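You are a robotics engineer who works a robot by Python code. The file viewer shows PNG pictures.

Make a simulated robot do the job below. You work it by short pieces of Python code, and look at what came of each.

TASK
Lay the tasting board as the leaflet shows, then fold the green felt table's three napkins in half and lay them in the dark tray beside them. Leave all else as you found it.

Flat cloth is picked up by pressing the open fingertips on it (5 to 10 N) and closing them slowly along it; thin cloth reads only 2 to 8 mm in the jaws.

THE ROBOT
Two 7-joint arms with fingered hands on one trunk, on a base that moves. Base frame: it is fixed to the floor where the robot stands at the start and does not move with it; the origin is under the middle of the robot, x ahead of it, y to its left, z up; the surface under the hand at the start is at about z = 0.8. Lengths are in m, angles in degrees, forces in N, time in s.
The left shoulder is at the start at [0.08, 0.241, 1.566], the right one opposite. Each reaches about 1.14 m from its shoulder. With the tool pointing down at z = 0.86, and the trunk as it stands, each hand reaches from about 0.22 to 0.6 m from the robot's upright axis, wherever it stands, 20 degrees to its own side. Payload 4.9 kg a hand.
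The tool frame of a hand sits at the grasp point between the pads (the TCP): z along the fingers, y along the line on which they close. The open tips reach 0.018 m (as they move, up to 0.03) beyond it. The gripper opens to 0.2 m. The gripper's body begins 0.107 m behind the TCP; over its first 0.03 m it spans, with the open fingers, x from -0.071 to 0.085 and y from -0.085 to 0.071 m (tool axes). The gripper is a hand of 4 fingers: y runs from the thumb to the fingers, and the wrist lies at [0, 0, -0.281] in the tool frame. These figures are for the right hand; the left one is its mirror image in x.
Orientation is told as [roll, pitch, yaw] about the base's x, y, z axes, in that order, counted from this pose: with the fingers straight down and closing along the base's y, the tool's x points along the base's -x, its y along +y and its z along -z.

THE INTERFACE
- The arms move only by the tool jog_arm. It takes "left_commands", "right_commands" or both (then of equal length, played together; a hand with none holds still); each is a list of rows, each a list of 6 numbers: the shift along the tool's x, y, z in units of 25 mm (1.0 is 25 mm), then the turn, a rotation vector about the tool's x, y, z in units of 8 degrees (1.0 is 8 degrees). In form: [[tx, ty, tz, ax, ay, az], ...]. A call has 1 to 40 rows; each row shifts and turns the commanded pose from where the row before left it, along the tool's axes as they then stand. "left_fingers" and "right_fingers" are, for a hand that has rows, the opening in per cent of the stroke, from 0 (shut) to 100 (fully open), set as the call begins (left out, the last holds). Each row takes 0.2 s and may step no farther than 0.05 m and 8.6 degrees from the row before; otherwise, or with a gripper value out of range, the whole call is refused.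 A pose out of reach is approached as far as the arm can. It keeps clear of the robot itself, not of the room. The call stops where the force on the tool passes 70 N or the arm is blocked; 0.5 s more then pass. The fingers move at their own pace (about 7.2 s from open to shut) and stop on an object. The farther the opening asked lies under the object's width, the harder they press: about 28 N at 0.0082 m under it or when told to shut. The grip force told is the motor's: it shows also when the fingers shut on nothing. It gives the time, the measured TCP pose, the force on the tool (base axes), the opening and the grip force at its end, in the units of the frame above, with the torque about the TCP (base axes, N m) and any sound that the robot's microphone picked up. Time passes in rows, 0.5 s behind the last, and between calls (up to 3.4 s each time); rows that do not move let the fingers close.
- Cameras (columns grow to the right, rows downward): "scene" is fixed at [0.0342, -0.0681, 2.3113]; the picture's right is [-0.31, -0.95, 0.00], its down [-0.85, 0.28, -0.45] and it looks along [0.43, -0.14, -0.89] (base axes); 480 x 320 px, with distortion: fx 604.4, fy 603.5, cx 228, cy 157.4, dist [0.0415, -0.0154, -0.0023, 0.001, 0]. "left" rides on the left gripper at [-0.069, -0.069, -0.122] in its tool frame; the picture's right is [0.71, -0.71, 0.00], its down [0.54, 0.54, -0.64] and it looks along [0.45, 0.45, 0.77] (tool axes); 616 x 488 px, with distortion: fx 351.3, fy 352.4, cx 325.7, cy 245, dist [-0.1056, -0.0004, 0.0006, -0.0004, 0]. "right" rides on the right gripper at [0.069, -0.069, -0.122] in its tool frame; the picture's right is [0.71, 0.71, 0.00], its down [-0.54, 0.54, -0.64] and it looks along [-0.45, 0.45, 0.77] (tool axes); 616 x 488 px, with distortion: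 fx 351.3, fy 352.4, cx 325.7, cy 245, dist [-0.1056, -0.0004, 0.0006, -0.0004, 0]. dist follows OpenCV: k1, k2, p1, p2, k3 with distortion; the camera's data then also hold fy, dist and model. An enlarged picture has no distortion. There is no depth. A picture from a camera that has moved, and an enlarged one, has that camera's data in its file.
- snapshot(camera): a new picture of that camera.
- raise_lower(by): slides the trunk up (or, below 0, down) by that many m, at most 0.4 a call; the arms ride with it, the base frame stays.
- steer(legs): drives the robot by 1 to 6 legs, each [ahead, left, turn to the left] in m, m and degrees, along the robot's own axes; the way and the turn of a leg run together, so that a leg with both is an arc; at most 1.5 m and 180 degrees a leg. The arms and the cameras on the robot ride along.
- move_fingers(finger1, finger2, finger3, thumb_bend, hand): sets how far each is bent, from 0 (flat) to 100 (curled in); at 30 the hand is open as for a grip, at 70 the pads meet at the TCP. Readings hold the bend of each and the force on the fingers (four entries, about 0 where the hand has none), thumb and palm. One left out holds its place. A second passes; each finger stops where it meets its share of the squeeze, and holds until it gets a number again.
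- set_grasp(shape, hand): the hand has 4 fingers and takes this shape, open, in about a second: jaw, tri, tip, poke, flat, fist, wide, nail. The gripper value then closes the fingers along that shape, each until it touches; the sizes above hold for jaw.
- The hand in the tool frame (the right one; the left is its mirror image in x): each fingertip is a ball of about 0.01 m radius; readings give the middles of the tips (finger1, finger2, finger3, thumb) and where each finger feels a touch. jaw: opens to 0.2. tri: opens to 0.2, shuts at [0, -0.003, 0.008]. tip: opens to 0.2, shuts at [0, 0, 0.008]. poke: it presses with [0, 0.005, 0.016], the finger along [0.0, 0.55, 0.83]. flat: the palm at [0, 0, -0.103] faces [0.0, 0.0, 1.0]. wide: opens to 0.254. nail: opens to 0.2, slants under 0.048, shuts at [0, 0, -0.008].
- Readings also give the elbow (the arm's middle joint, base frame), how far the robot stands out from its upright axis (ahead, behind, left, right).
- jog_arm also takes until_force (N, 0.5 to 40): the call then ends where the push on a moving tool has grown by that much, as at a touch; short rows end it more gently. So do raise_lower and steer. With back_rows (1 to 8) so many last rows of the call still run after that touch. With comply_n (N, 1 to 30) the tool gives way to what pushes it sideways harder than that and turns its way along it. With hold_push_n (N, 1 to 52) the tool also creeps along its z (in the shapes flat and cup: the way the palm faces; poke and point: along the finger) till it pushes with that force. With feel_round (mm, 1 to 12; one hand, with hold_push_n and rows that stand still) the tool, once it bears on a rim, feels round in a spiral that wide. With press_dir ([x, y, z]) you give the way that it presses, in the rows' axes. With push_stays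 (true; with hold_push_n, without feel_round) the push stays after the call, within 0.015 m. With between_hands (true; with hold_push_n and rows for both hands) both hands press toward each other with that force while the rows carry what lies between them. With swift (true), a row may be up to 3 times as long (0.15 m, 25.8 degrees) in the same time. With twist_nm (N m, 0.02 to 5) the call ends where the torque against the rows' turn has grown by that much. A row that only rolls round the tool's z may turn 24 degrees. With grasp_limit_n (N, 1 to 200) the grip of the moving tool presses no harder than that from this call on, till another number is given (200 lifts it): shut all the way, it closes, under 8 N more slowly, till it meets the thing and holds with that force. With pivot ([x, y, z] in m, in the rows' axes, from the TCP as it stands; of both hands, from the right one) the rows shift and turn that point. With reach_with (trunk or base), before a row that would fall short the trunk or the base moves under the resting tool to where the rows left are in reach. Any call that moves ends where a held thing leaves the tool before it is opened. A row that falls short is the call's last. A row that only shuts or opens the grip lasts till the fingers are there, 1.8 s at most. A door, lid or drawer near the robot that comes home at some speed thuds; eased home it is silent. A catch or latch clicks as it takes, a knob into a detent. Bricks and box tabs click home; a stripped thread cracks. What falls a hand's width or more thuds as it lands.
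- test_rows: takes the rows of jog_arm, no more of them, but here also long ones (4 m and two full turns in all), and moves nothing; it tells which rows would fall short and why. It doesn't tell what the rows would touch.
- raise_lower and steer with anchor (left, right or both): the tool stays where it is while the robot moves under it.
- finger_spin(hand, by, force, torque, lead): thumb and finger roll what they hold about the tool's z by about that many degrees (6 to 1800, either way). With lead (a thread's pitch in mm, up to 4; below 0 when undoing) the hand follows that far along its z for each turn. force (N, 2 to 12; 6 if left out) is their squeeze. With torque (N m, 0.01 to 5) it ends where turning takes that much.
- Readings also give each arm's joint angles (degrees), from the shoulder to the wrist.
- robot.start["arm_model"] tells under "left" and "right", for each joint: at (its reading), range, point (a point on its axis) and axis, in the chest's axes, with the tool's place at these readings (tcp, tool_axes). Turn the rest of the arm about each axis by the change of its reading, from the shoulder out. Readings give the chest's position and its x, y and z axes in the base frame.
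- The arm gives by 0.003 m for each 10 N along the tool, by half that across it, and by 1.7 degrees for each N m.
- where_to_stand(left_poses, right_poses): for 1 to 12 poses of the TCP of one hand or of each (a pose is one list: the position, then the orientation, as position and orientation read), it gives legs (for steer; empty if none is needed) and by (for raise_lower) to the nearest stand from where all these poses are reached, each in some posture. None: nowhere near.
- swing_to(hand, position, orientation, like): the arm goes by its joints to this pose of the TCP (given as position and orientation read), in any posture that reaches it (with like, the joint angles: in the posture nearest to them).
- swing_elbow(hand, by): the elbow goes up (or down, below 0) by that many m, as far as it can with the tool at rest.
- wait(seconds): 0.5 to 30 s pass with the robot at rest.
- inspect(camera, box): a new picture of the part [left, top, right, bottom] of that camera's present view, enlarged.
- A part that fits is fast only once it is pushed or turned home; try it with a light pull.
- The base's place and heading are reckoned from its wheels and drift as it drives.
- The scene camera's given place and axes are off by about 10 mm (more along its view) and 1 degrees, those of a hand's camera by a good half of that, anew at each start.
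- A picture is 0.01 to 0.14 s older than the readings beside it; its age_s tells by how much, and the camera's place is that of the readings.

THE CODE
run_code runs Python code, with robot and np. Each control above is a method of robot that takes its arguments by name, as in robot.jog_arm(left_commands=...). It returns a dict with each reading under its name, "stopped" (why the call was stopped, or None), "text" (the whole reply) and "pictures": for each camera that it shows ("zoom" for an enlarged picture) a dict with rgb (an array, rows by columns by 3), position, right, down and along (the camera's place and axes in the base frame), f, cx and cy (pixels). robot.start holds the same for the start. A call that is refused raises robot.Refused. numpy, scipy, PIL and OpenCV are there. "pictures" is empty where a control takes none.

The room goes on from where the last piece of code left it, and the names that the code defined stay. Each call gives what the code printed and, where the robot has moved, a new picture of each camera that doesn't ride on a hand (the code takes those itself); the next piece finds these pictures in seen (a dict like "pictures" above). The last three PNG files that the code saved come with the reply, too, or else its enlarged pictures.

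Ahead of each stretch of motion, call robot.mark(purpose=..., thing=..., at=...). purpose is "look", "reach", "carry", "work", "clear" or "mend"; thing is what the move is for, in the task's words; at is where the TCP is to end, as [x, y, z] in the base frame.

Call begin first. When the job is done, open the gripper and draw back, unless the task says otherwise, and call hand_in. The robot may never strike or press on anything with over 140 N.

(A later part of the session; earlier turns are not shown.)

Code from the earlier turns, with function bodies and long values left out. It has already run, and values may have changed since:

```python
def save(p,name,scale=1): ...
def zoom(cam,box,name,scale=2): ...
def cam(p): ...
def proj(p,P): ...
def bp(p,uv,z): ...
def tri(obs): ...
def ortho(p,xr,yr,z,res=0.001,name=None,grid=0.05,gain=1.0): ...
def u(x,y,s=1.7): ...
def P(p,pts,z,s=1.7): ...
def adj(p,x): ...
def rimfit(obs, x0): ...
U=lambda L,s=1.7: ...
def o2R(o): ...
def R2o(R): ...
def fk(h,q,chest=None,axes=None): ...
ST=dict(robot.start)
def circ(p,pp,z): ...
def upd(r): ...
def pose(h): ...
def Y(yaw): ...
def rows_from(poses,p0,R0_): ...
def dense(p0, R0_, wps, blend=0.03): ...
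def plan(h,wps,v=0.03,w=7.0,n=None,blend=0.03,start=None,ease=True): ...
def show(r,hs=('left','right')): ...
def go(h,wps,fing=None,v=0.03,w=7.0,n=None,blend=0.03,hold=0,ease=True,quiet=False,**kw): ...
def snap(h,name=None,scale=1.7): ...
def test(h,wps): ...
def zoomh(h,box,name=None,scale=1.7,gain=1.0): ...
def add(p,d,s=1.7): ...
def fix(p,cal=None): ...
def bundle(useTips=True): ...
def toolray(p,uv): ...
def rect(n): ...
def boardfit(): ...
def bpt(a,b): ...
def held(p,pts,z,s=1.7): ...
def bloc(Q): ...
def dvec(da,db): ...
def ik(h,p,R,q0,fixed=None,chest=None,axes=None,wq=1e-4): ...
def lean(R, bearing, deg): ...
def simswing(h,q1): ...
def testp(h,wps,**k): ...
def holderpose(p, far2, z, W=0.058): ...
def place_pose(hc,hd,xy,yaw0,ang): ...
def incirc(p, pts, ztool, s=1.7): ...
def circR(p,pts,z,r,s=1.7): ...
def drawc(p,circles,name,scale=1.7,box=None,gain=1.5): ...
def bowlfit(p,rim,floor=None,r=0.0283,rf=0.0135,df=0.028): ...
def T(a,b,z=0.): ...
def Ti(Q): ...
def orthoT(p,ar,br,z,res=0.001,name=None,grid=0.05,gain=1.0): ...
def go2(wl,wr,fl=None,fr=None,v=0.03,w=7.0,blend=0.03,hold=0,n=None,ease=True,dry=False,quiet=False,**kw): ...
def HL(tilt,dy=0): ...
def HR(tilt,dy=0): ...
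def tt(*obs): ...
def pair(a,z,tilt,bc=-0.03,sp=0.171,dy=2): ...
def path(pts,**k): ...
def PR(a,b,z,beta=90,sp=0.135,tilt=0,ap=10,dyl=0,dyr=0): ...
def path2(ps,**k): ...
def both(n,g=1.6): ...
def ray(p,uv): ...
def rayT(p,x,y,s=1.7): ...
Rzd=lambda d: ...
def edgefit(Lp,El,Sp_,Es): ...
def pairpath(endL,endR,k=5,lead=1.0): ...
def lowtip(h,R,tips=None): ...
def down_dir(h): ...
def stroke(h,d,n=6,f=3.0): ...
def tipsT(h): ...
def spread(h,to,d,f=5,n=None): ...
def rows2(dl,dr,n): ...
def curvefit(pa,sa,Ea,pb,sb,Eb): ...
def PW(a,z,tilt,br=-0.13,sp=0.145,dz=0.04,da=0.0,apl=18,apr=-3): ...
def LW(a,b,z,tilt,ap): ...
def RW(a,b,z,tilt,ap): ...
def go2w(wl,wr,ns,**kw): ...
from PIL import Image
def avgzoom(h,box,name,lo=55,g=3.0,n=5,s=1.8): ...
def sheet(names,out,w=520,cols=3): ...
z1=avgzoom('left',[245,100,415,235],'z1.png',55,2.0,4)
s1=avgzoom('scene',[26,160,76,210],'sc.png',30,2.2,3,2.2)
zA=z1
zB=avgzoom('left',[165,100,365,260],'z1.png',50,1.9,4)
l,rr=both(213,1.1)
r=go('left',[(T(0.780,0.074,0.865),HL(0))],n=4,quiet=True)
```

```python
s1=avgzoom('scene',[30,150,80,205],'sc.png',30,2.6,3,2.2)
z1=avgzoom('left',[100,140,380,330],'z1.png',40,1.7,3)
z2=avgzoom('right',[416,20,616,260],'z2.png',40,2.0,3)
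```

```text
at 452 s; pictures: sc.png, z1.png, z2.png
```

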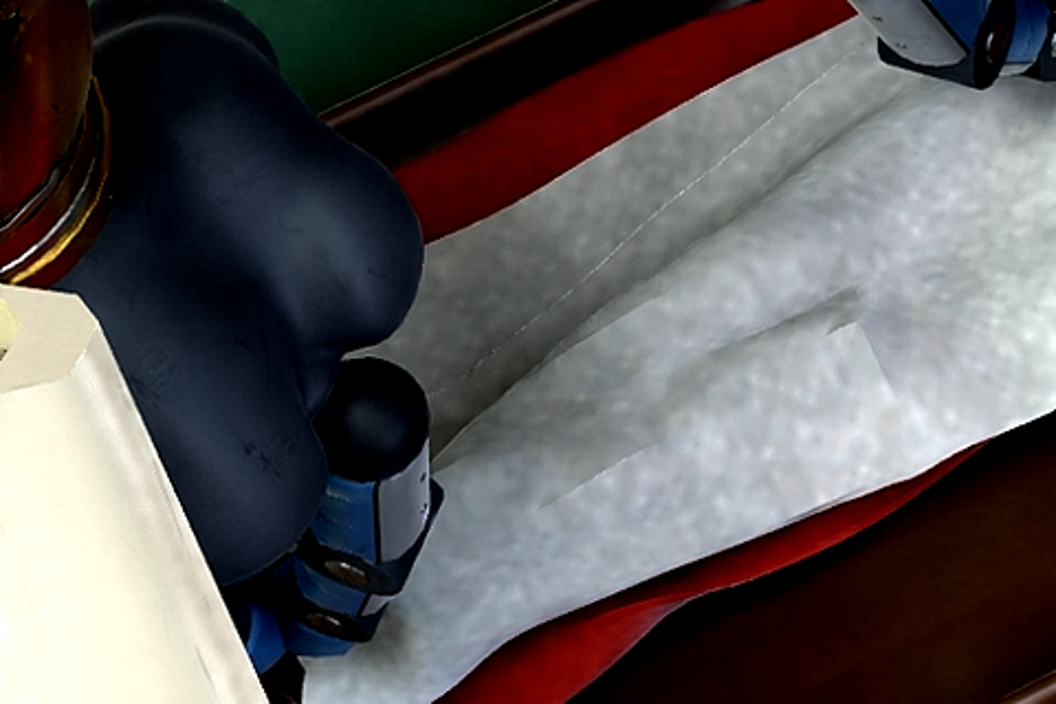

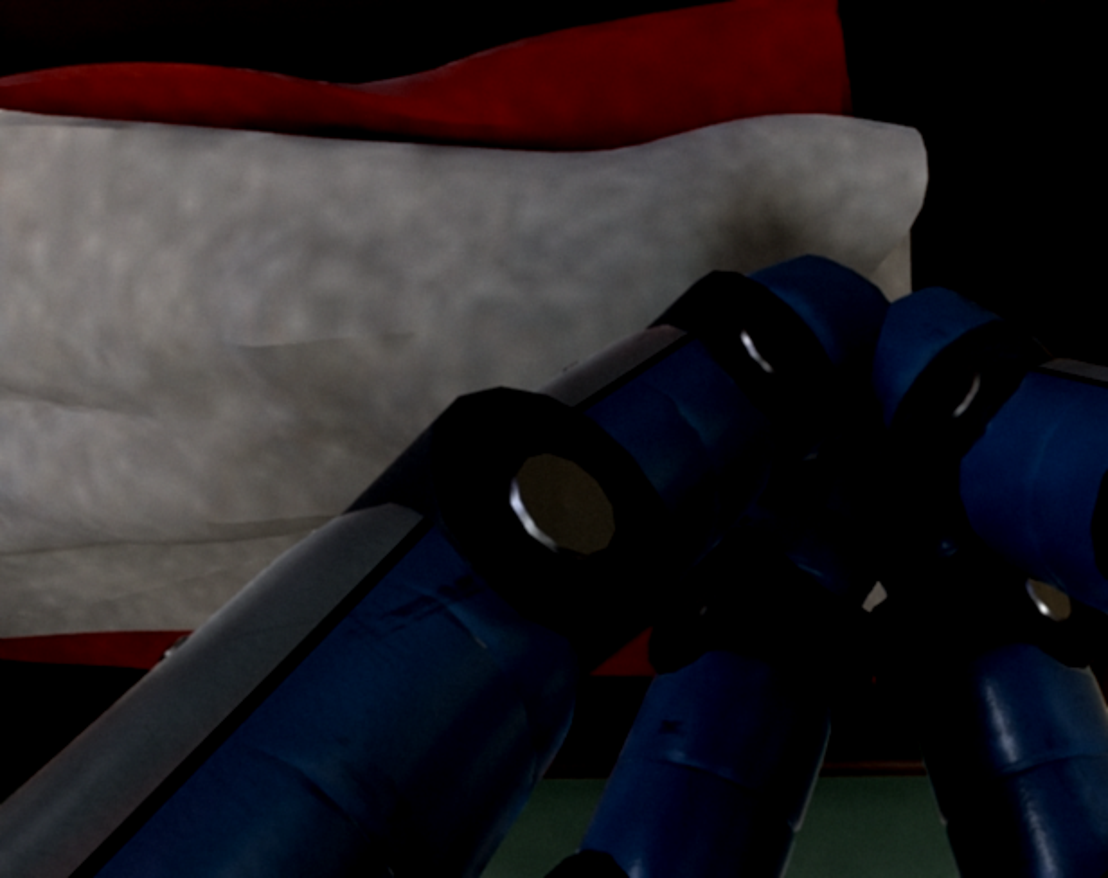

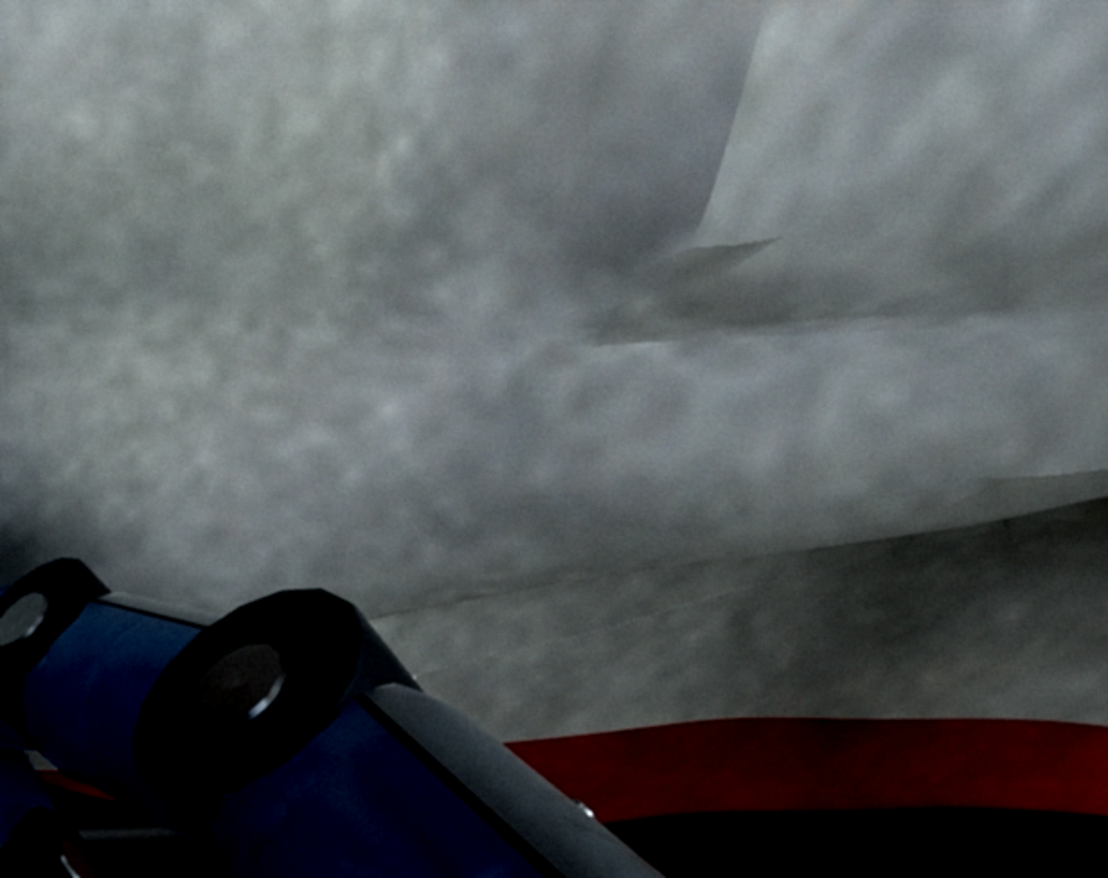

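```python
def LL(deg,tilt=0): return lean(HL(tilt),10.2-90,deg)
wps=[(T(0.795,0.072,0.895),LL(18)),(T(0.81,0.068,0.915),LL(35))]
print([x for x in robot.test_rows(left_commands=plan('left',wps,0.03,7,8,0.02))['text'].split('\n') if 'fingertips at' not in x][:3])
r=go('left',wps,n=8,blend=0.02,quiet=True)
print(r['stopped'],Ti(pose('left')[0]),ST['left_ft_force'],ST['left_width']); print(tipsT('left'))
l,rr=both(215,1.1)
zoomh('scene',[10,115,130,220],'sc.png',2.5,1.0)
```

```text
['every row is in reach']
None [[0.8107 0.0681 0.9151]] [0.3, -0.1, -1.4] 0.0
[[0.8013 0.0574 0.909 ]
 [0.8184 0.0567 0.9077]
 [0.8167 0.0665 0.8999]
 [0.803  0.0683 0.9027]]
at 454 s; pictures: scene, L215.png, R215.png, sc.png
```

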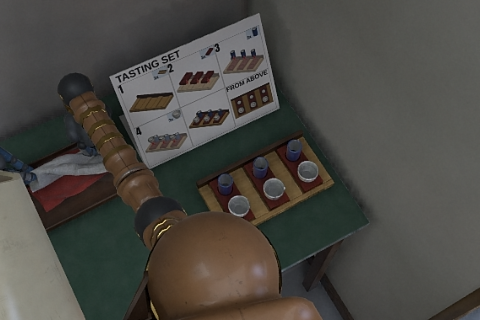

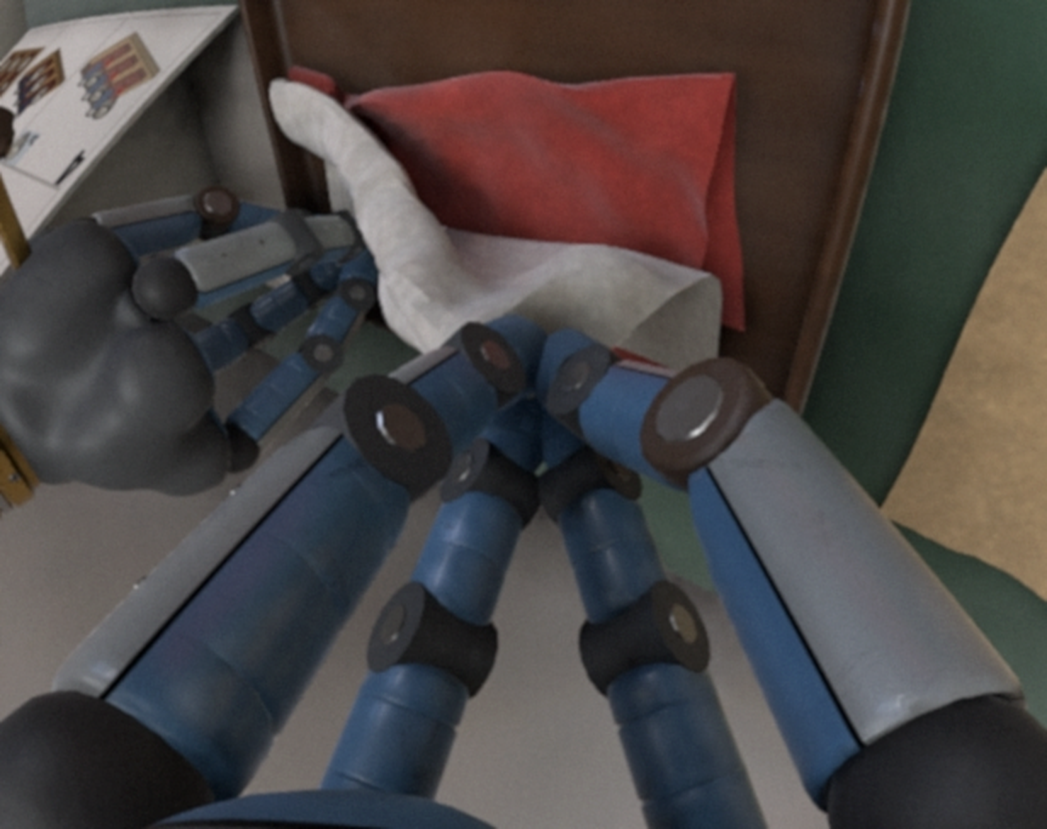

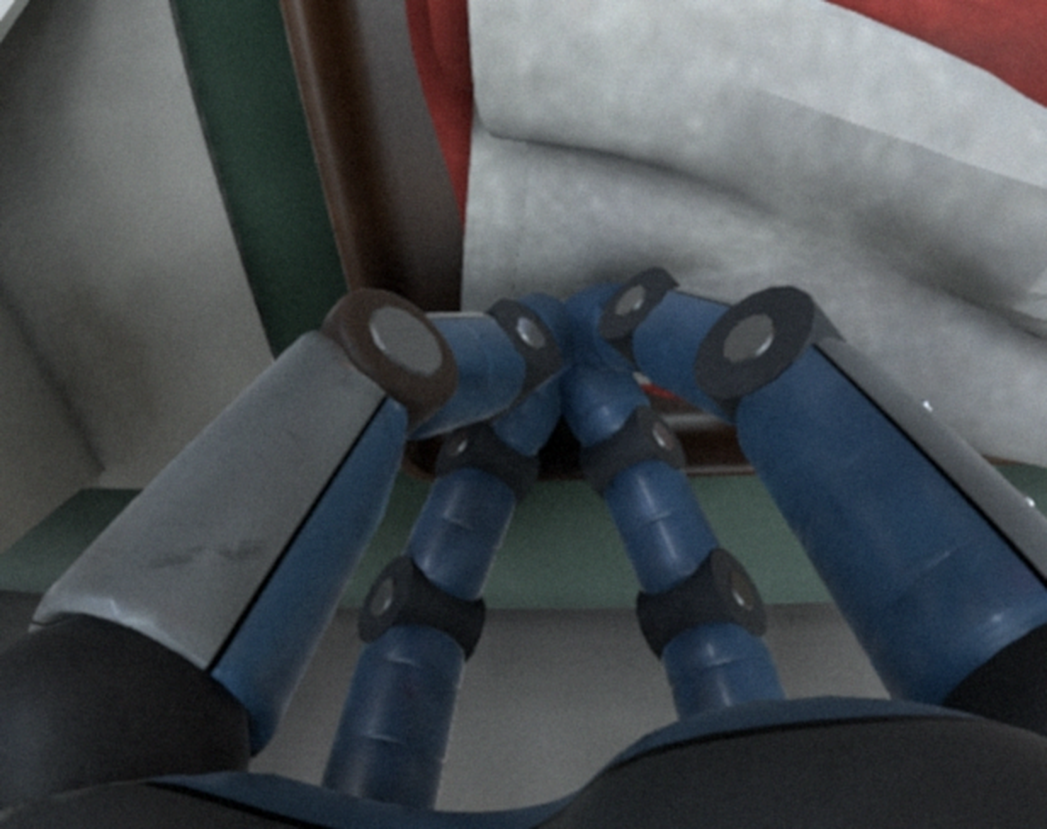

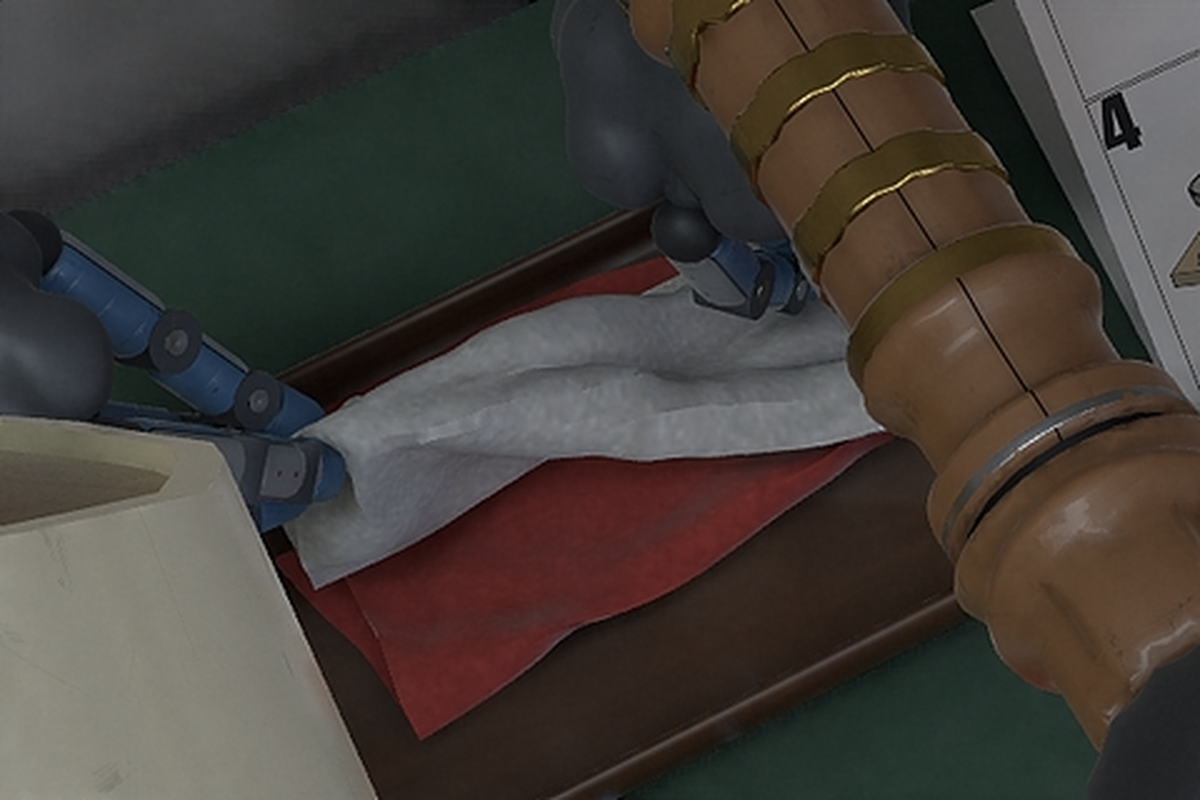

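```python
s1=avgzoom('scene',[24,150,64,195],'sc.png',20,2.6,4,2.2)
z1=avgzoom('left',[290,120,460,290],'z1.png',20,1.7,3)
print(Ti(P(fix(l),[(720,275),(720,355)],0.813)))
```

```text
[[0.8068 0.077  0.813 ]
 [0.8396 0.0831 0.813 ]]
at 454 s; pictures: sc.png, z1.png
```

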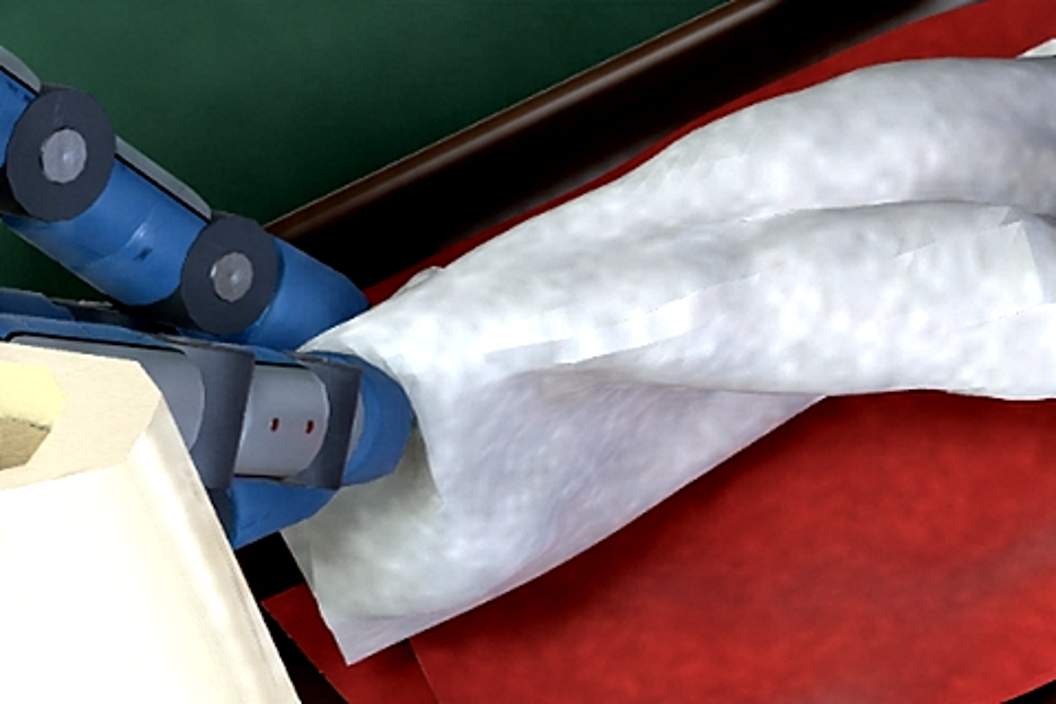

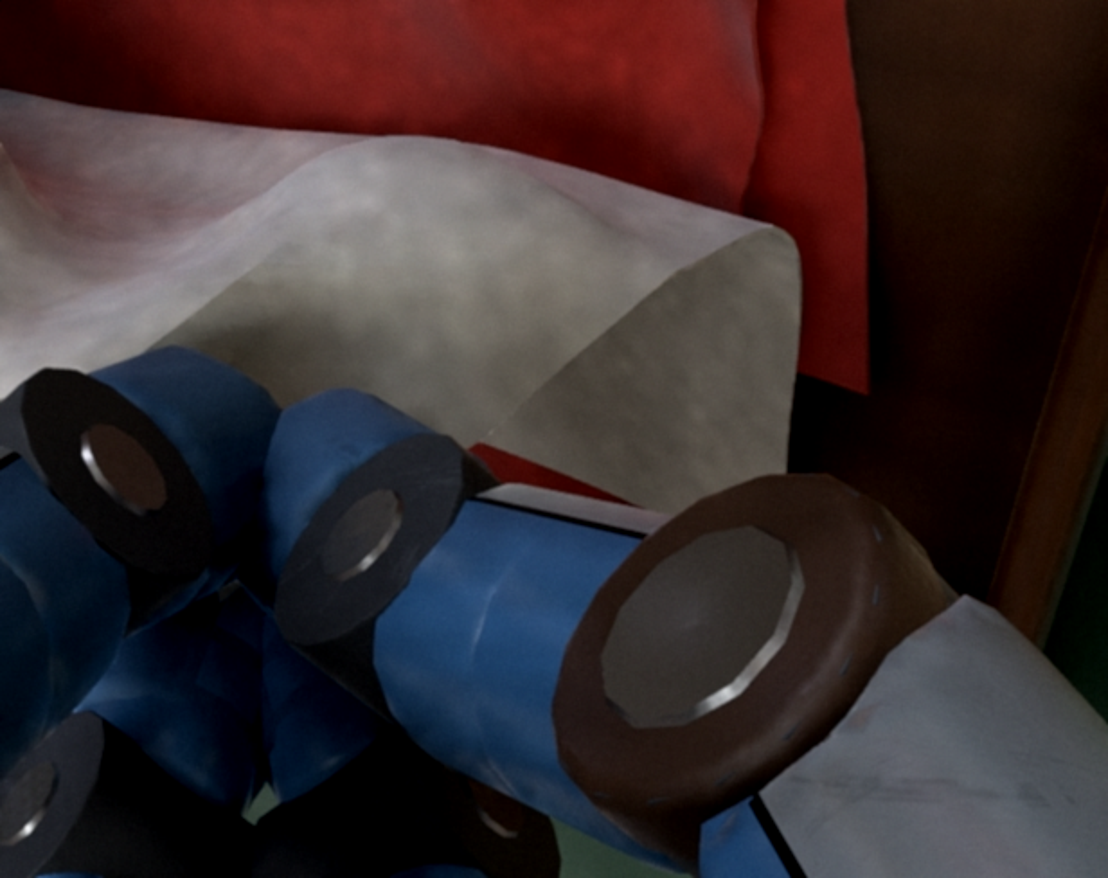

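```python
wps=[(T(0.815,0.073,0.897),LL(35)),(T(0.806,0.077,0.875),LL(35)),(T(0.785,0.079,0.859),LL(34)),(T(0.765,0.079,0.852),LL(33))]
r=go('left',wps,n=10,blend=0.01,quiet=True)
print(r['stopped'],Ti(pose('left')[0]),ST['left_ft_force'],ST['left_width']); print(tipsT('left'))
l,rr=both(216,1.1)
s1=avgzoom('scene',[20,140,90,210],'sc.png',20,2.2,3,2.4)
```

```text
None [[0.7645 0.0793 0.8516]] [1.7, -0.5, -1.3] 0.0
[[0.7551 0.0687 0.8451]
 [0.7722 0.0681 0.8438]
 [0.7705 0.0782 0.8363]
 [0.7569 0.0798 0.8392]]
at 456 s; pictures: scene, L216.png, R216.png, sc.png
```

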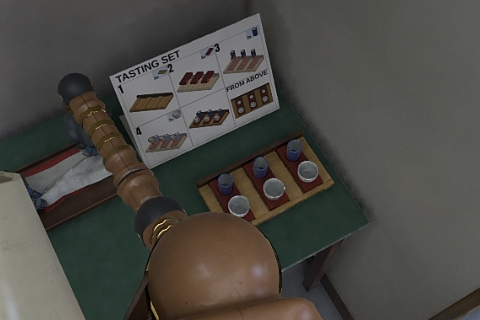

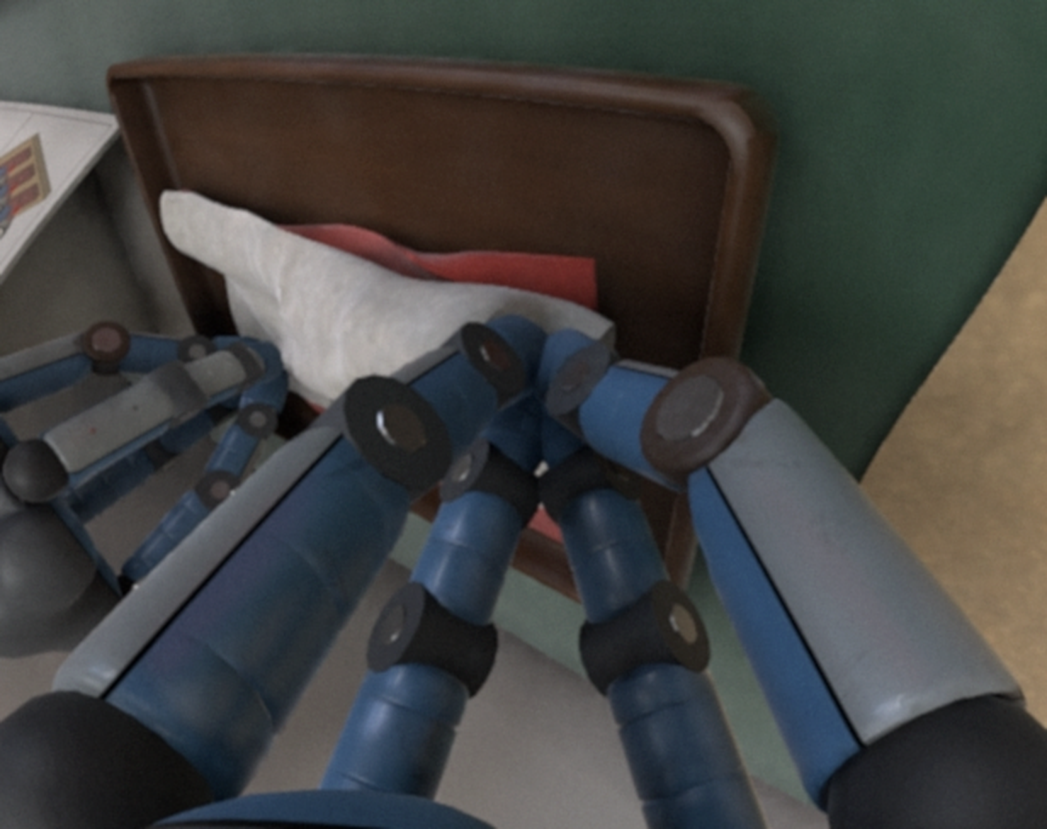

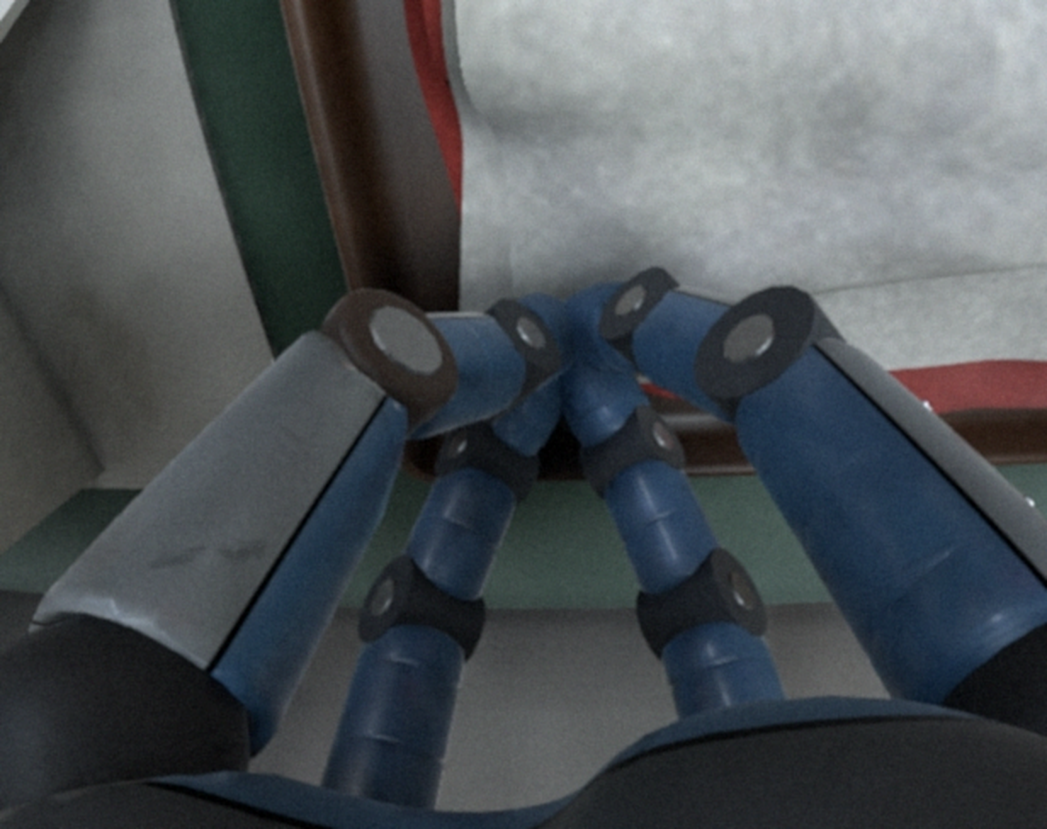

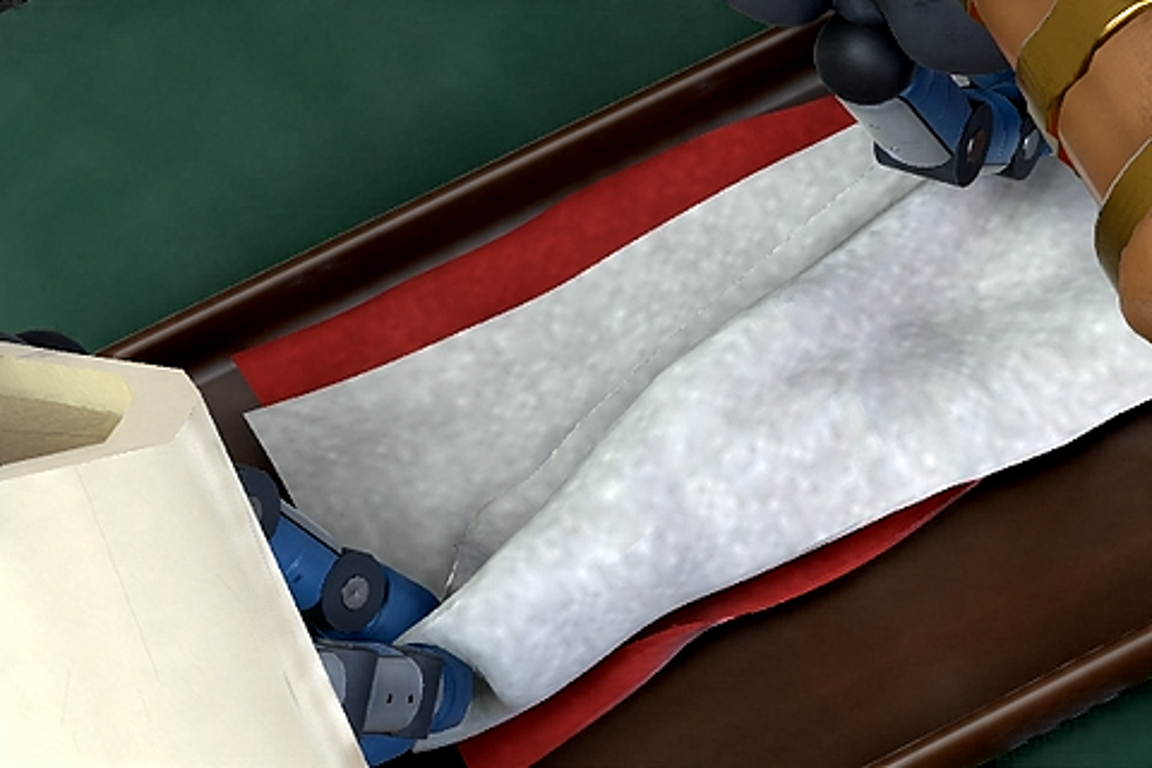

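```python
s2=avgzoom('scene',[32,176,62,204],'sc.png',55,2.8,6,2.2)
print(Ti(P(fix(s1),[(465,545),(447,590),(540,470),(640,375),(860,180),(244,414),(540,298),(850,128),(415,752),(232,357)],0.813,2.4)))
```

```text
[[ 0.8026  0.0513  0.813 ]
 [ 0.7935  0.0595  0.813 ]
 [ 0.8127  0.0278  0.813 ]
 [ 0.8251 -0.0035  0.813 ]
 [ 0.8492 -0.0722  0.813 ]
 [ 0.8619  0.087   0.813 ]
 [ 0.8567  0.0108  0.813 ]
 [ 0.864  -0.0756  0.813 ]
 [ 0.7572  0.0814  0.813 ]
 [ 0.878   0.0842  0.813 ]]
at 456 s; pictures: sc.png
```

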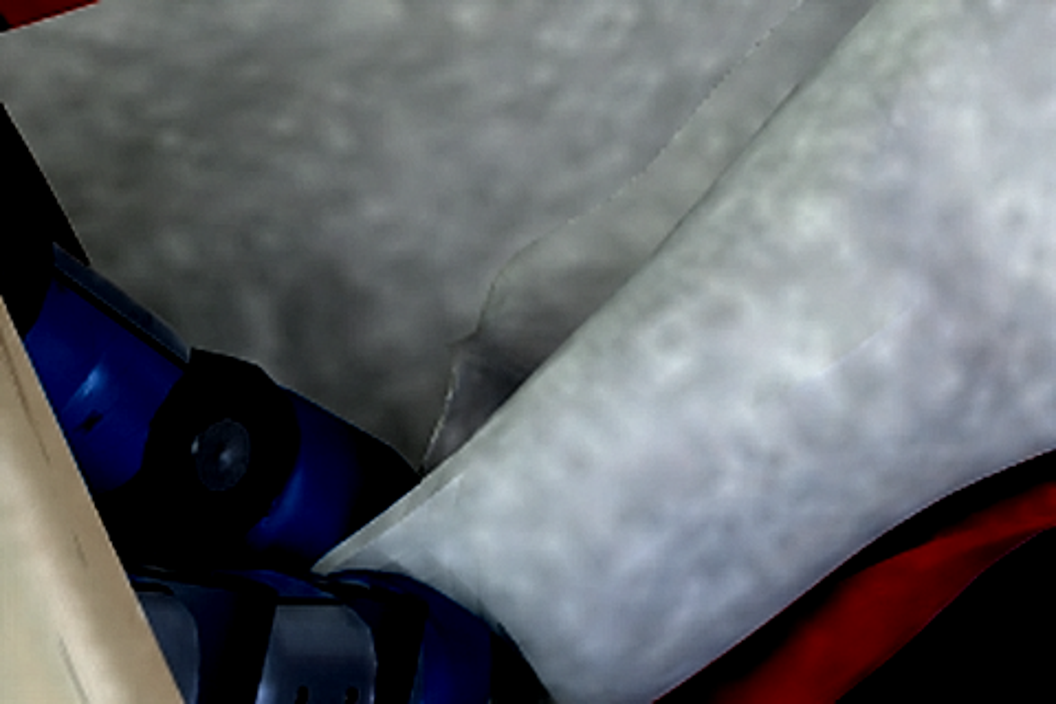

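```python
r=go('left',[(T(0.738,0.068,0.856),LL(38))],n=4,quiet=True)
print(r['stopped'],Ti(pose('left')[0]),ST['left_ft_force'],ST['left_width']); print(tipsT('left'))
l,rr=both(217,1.1)
s2=avgzoom('scene',[28,172,72,216],'sc.png',45,2.6,5,2.2)
```

```text
None [[0.7383 0.0675 0.856 ]] [2.0, 0.6, -0.9] 0.0
[[0.729  0.0564 0.8504]
 [0.7461 0.0557 0.8492]
 [0.7444 0.0652 0.8409]
 [0.7318 0.066  0.8438]]
at 458 s; pictures: scene, L217.png, R217.png, sc.png
```

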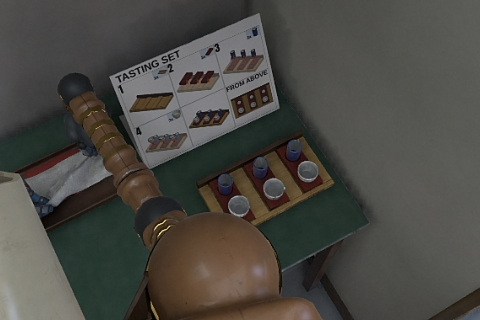

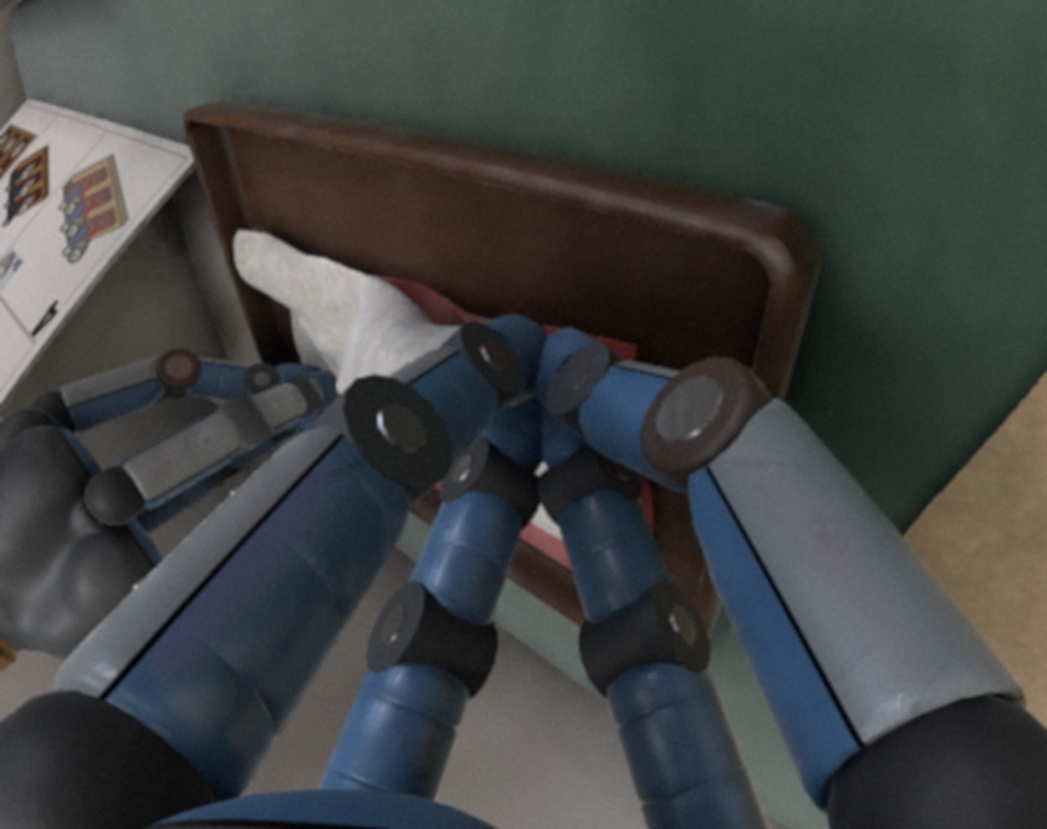

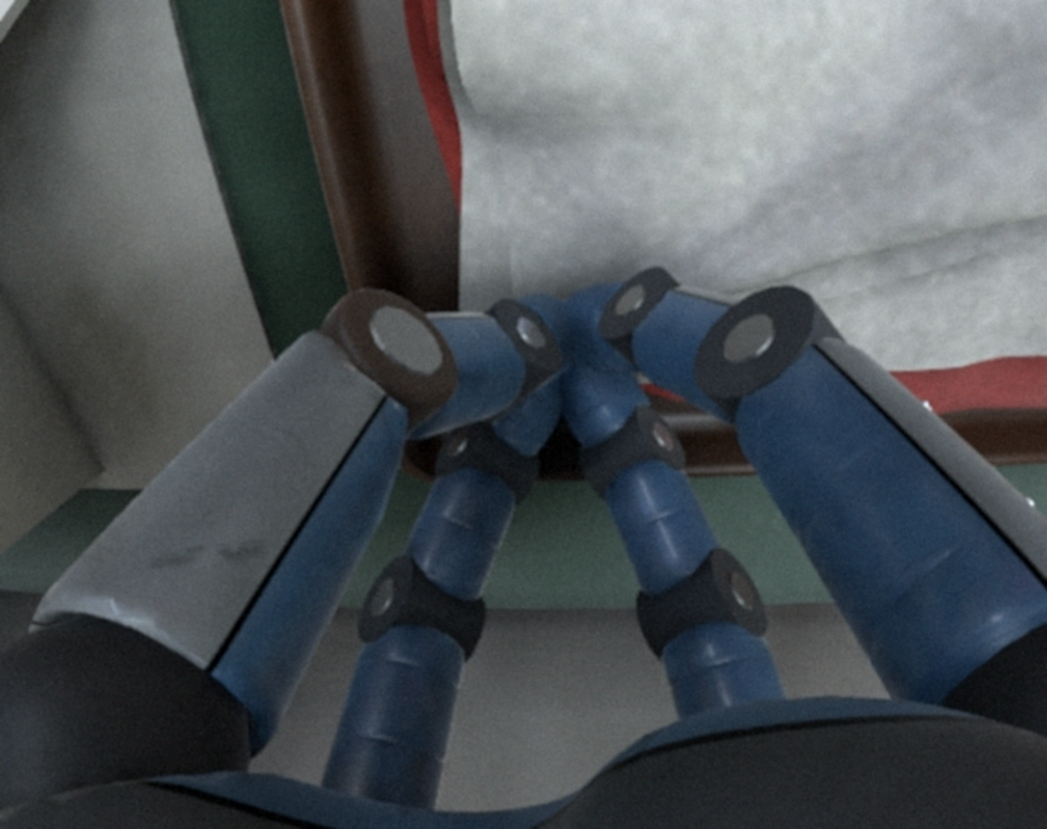

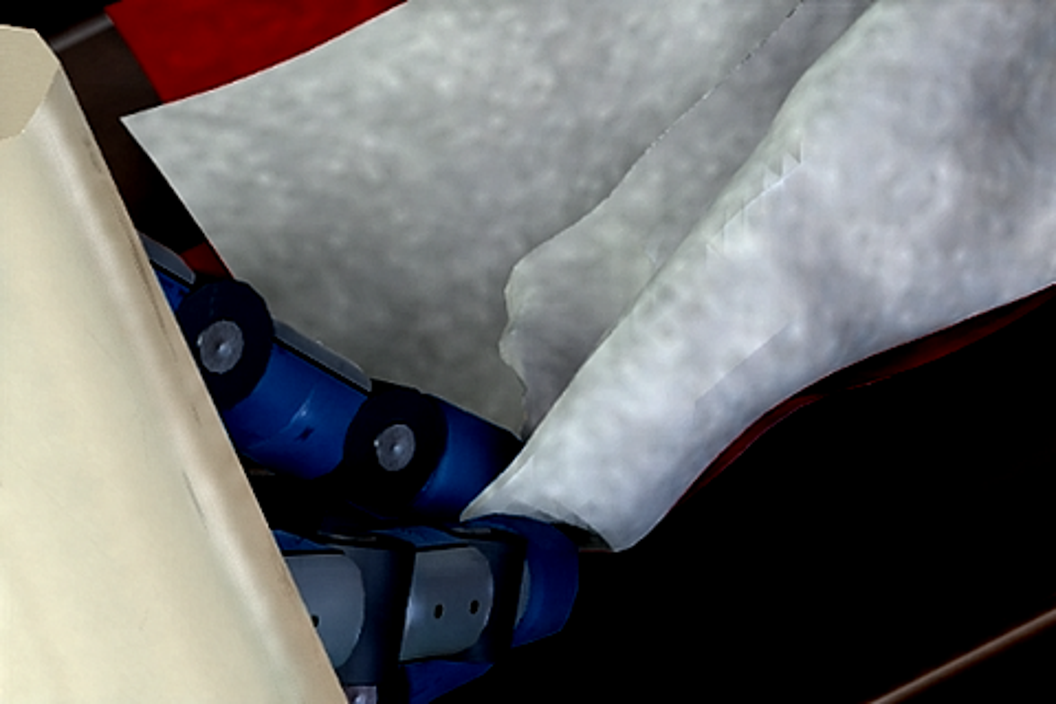

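```python
pts=Ti(P(fix(s2),[(515,265),(500,345),(525,400),(528,435),(610,197),(700,100),(800,2),(122,118),(615,551)],0.814,2.2)); print(pts)
print(np.linalg.norm(pts[0,:2]-[0.865,-0.14]))
z2=avgzoom('right',[230,60,430,240],'z2.png',25,2.4,4)
sc_=avgzoom('scene',[42,183,60,201],'sc.png',70,2.6,8,2.2)
```

```text
[[ 0.7997  0.0398  0.814 ]
 [ 0.7872  0.0473  0.814 ]
 [ 0.7758  0.0472  0.814 ]
 [ 0.7696  0.049   0.814 ]
 [ 0.8037  0.0211  0.814 ]
 [ 0.8133  0.0011  0.814 ]
 [ 0.8223 -0.0207  0.814 ]
 [ 0.8569  0.0888  0.814 ]
 [ 0.7433  0.0438  0.814 ]]
0.19128015678866833
at 458 s; pictures: z2.png, sc.png
```

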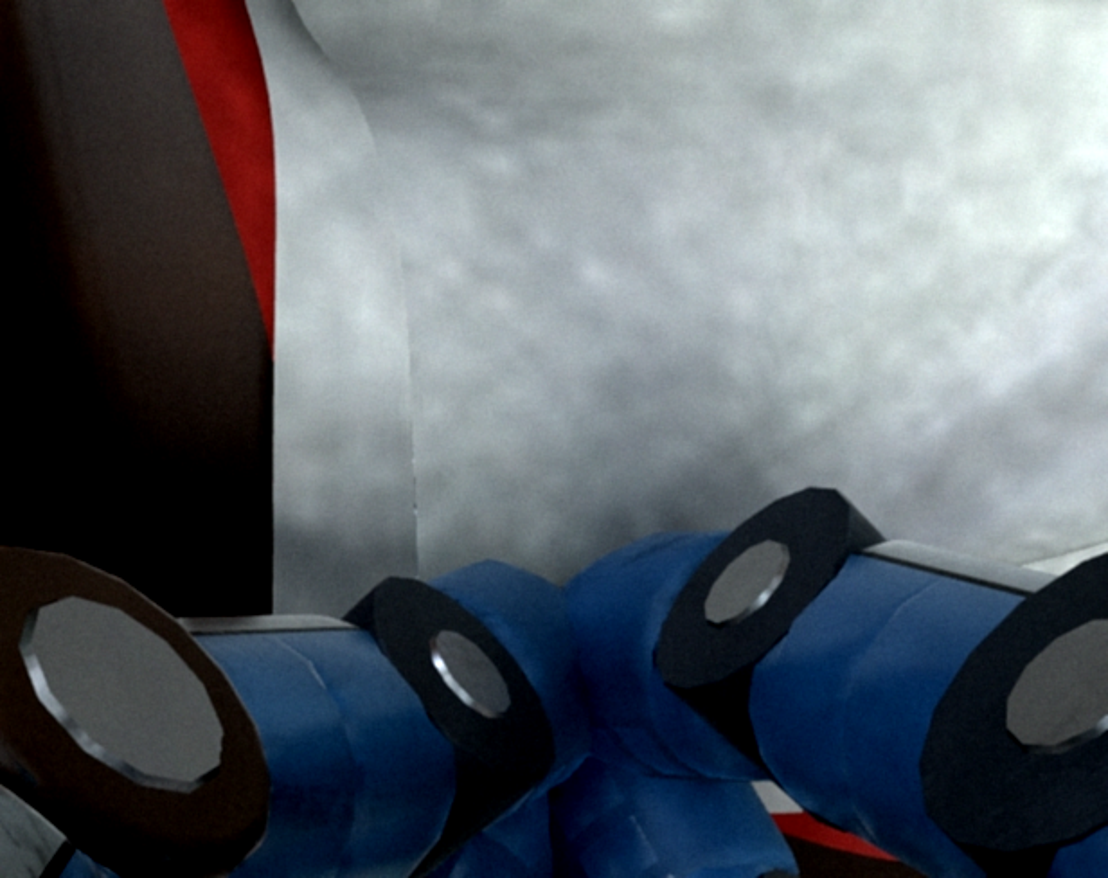

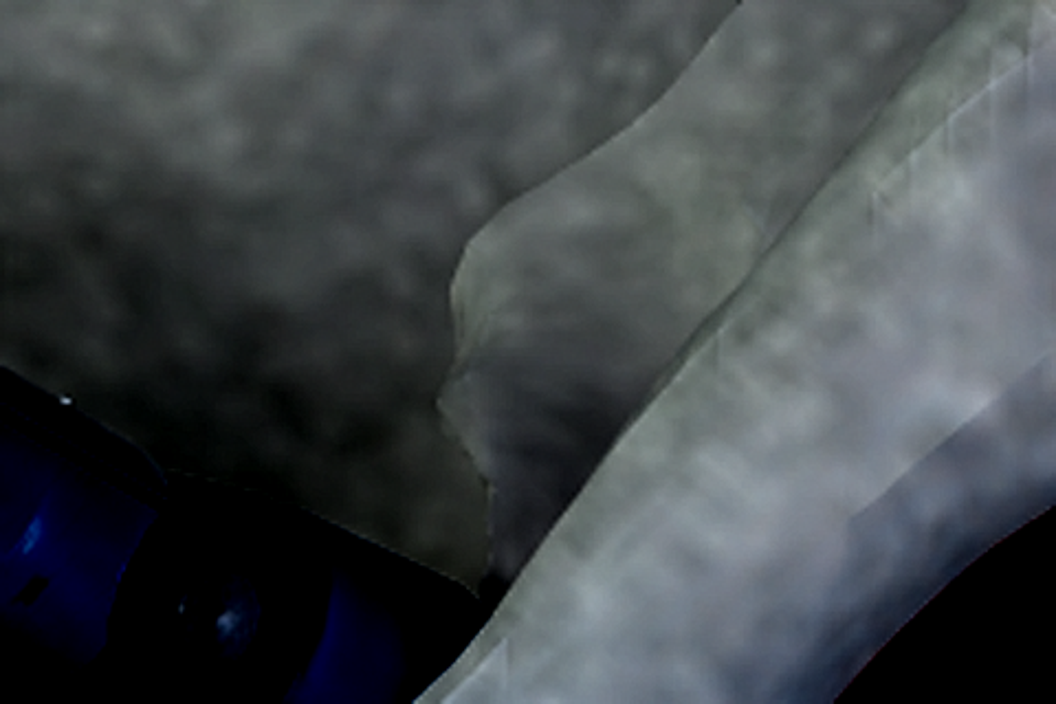

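```python
def LY(deg,dy,tilt=0): return lean(HL(tilt,dy),10.2-90,deg)
for dy in (-45,-60,-75):
    wps=[(T(0.765,0.066,0.885),LY(42,dy))]
    print(dy,[x[:300] for x in robot.test_rows(left_commands=plan('left',wps,0.03,7,None,0.02))['text'].split('\n') if 'fingertips at' not in x][:3])
print({k:v for k,v in ST.items() if 'joint' in k or 'elbow' in k})
print([(j['range']) for j in robot.start['arm_model']['left']['joints']] if 'joints' in robot.start['arm_model']['left'] else robot.start['arm_model']['left'].keys())
```

```text
-45 ['every row is in reach']
-60 ['every row is in reach']
-75 ['every row is in reach']
{'left_joint angles': [-15.2, 14.2, 6.7, 77.0, 35.9, -85.1, -37.5], 'left_elbow': [0.265, 0.357, 1.114], 'right_joint angles': [4.4, 30.0, -10.3, 58.2, 5.2, -87.5, -40.4], 'right_elbow': [0.457, -0.076, 1.17], "right joints allow a turn about the tool's z of": [230.0, -140.0], "left joints allow a turn about the tool's z of": [140.0, -220.0]}
dict_keys(['at', 'range', 'point', 'axis', 'slides', 'tcp', 'tool_axes'])
at 458 s; pictures: scene
```

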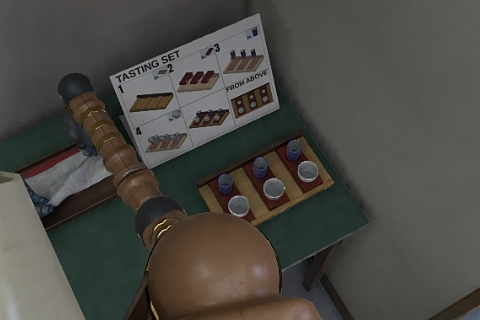

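```python
robot.mark(purpose='look',thing='white napkin',at=[float(x) for x in T(0.765,0.066,0.888)])
r=go('left',[(T(0.765,0.066,0.888),LY(42,-55))],n=9,quiet=True)
print(r['stopped'],Ti(pose('left')[0]),ST['left_ft_force'],ST['left_width']); print(tipsT('left'))
l=snap('left'); save(dict(rgb=np.clip(l['rgb']*1.2,0,255)),'L218.png',1.7)
z1=avgzoom('left',[200,40,480,250],'z1.png',15,1.9,3)
s2=avgzoom('scene',[28,165,72,209],'sc.png',45,2.6,4,2.2)
```

```text
None [[0.765  0.0661 0.8878]] [1.7, 0.3, -1.8] 0.0
[[0.7552 0.062  0.8764]
 [0.7652 0.0508 0.8846]
 [0.7745 0.0566 0.8783]
 [0.7664 0.0657 0.874 ]]
at 460 s; pictures: scene, L218.png, z1.png, sc.png
```

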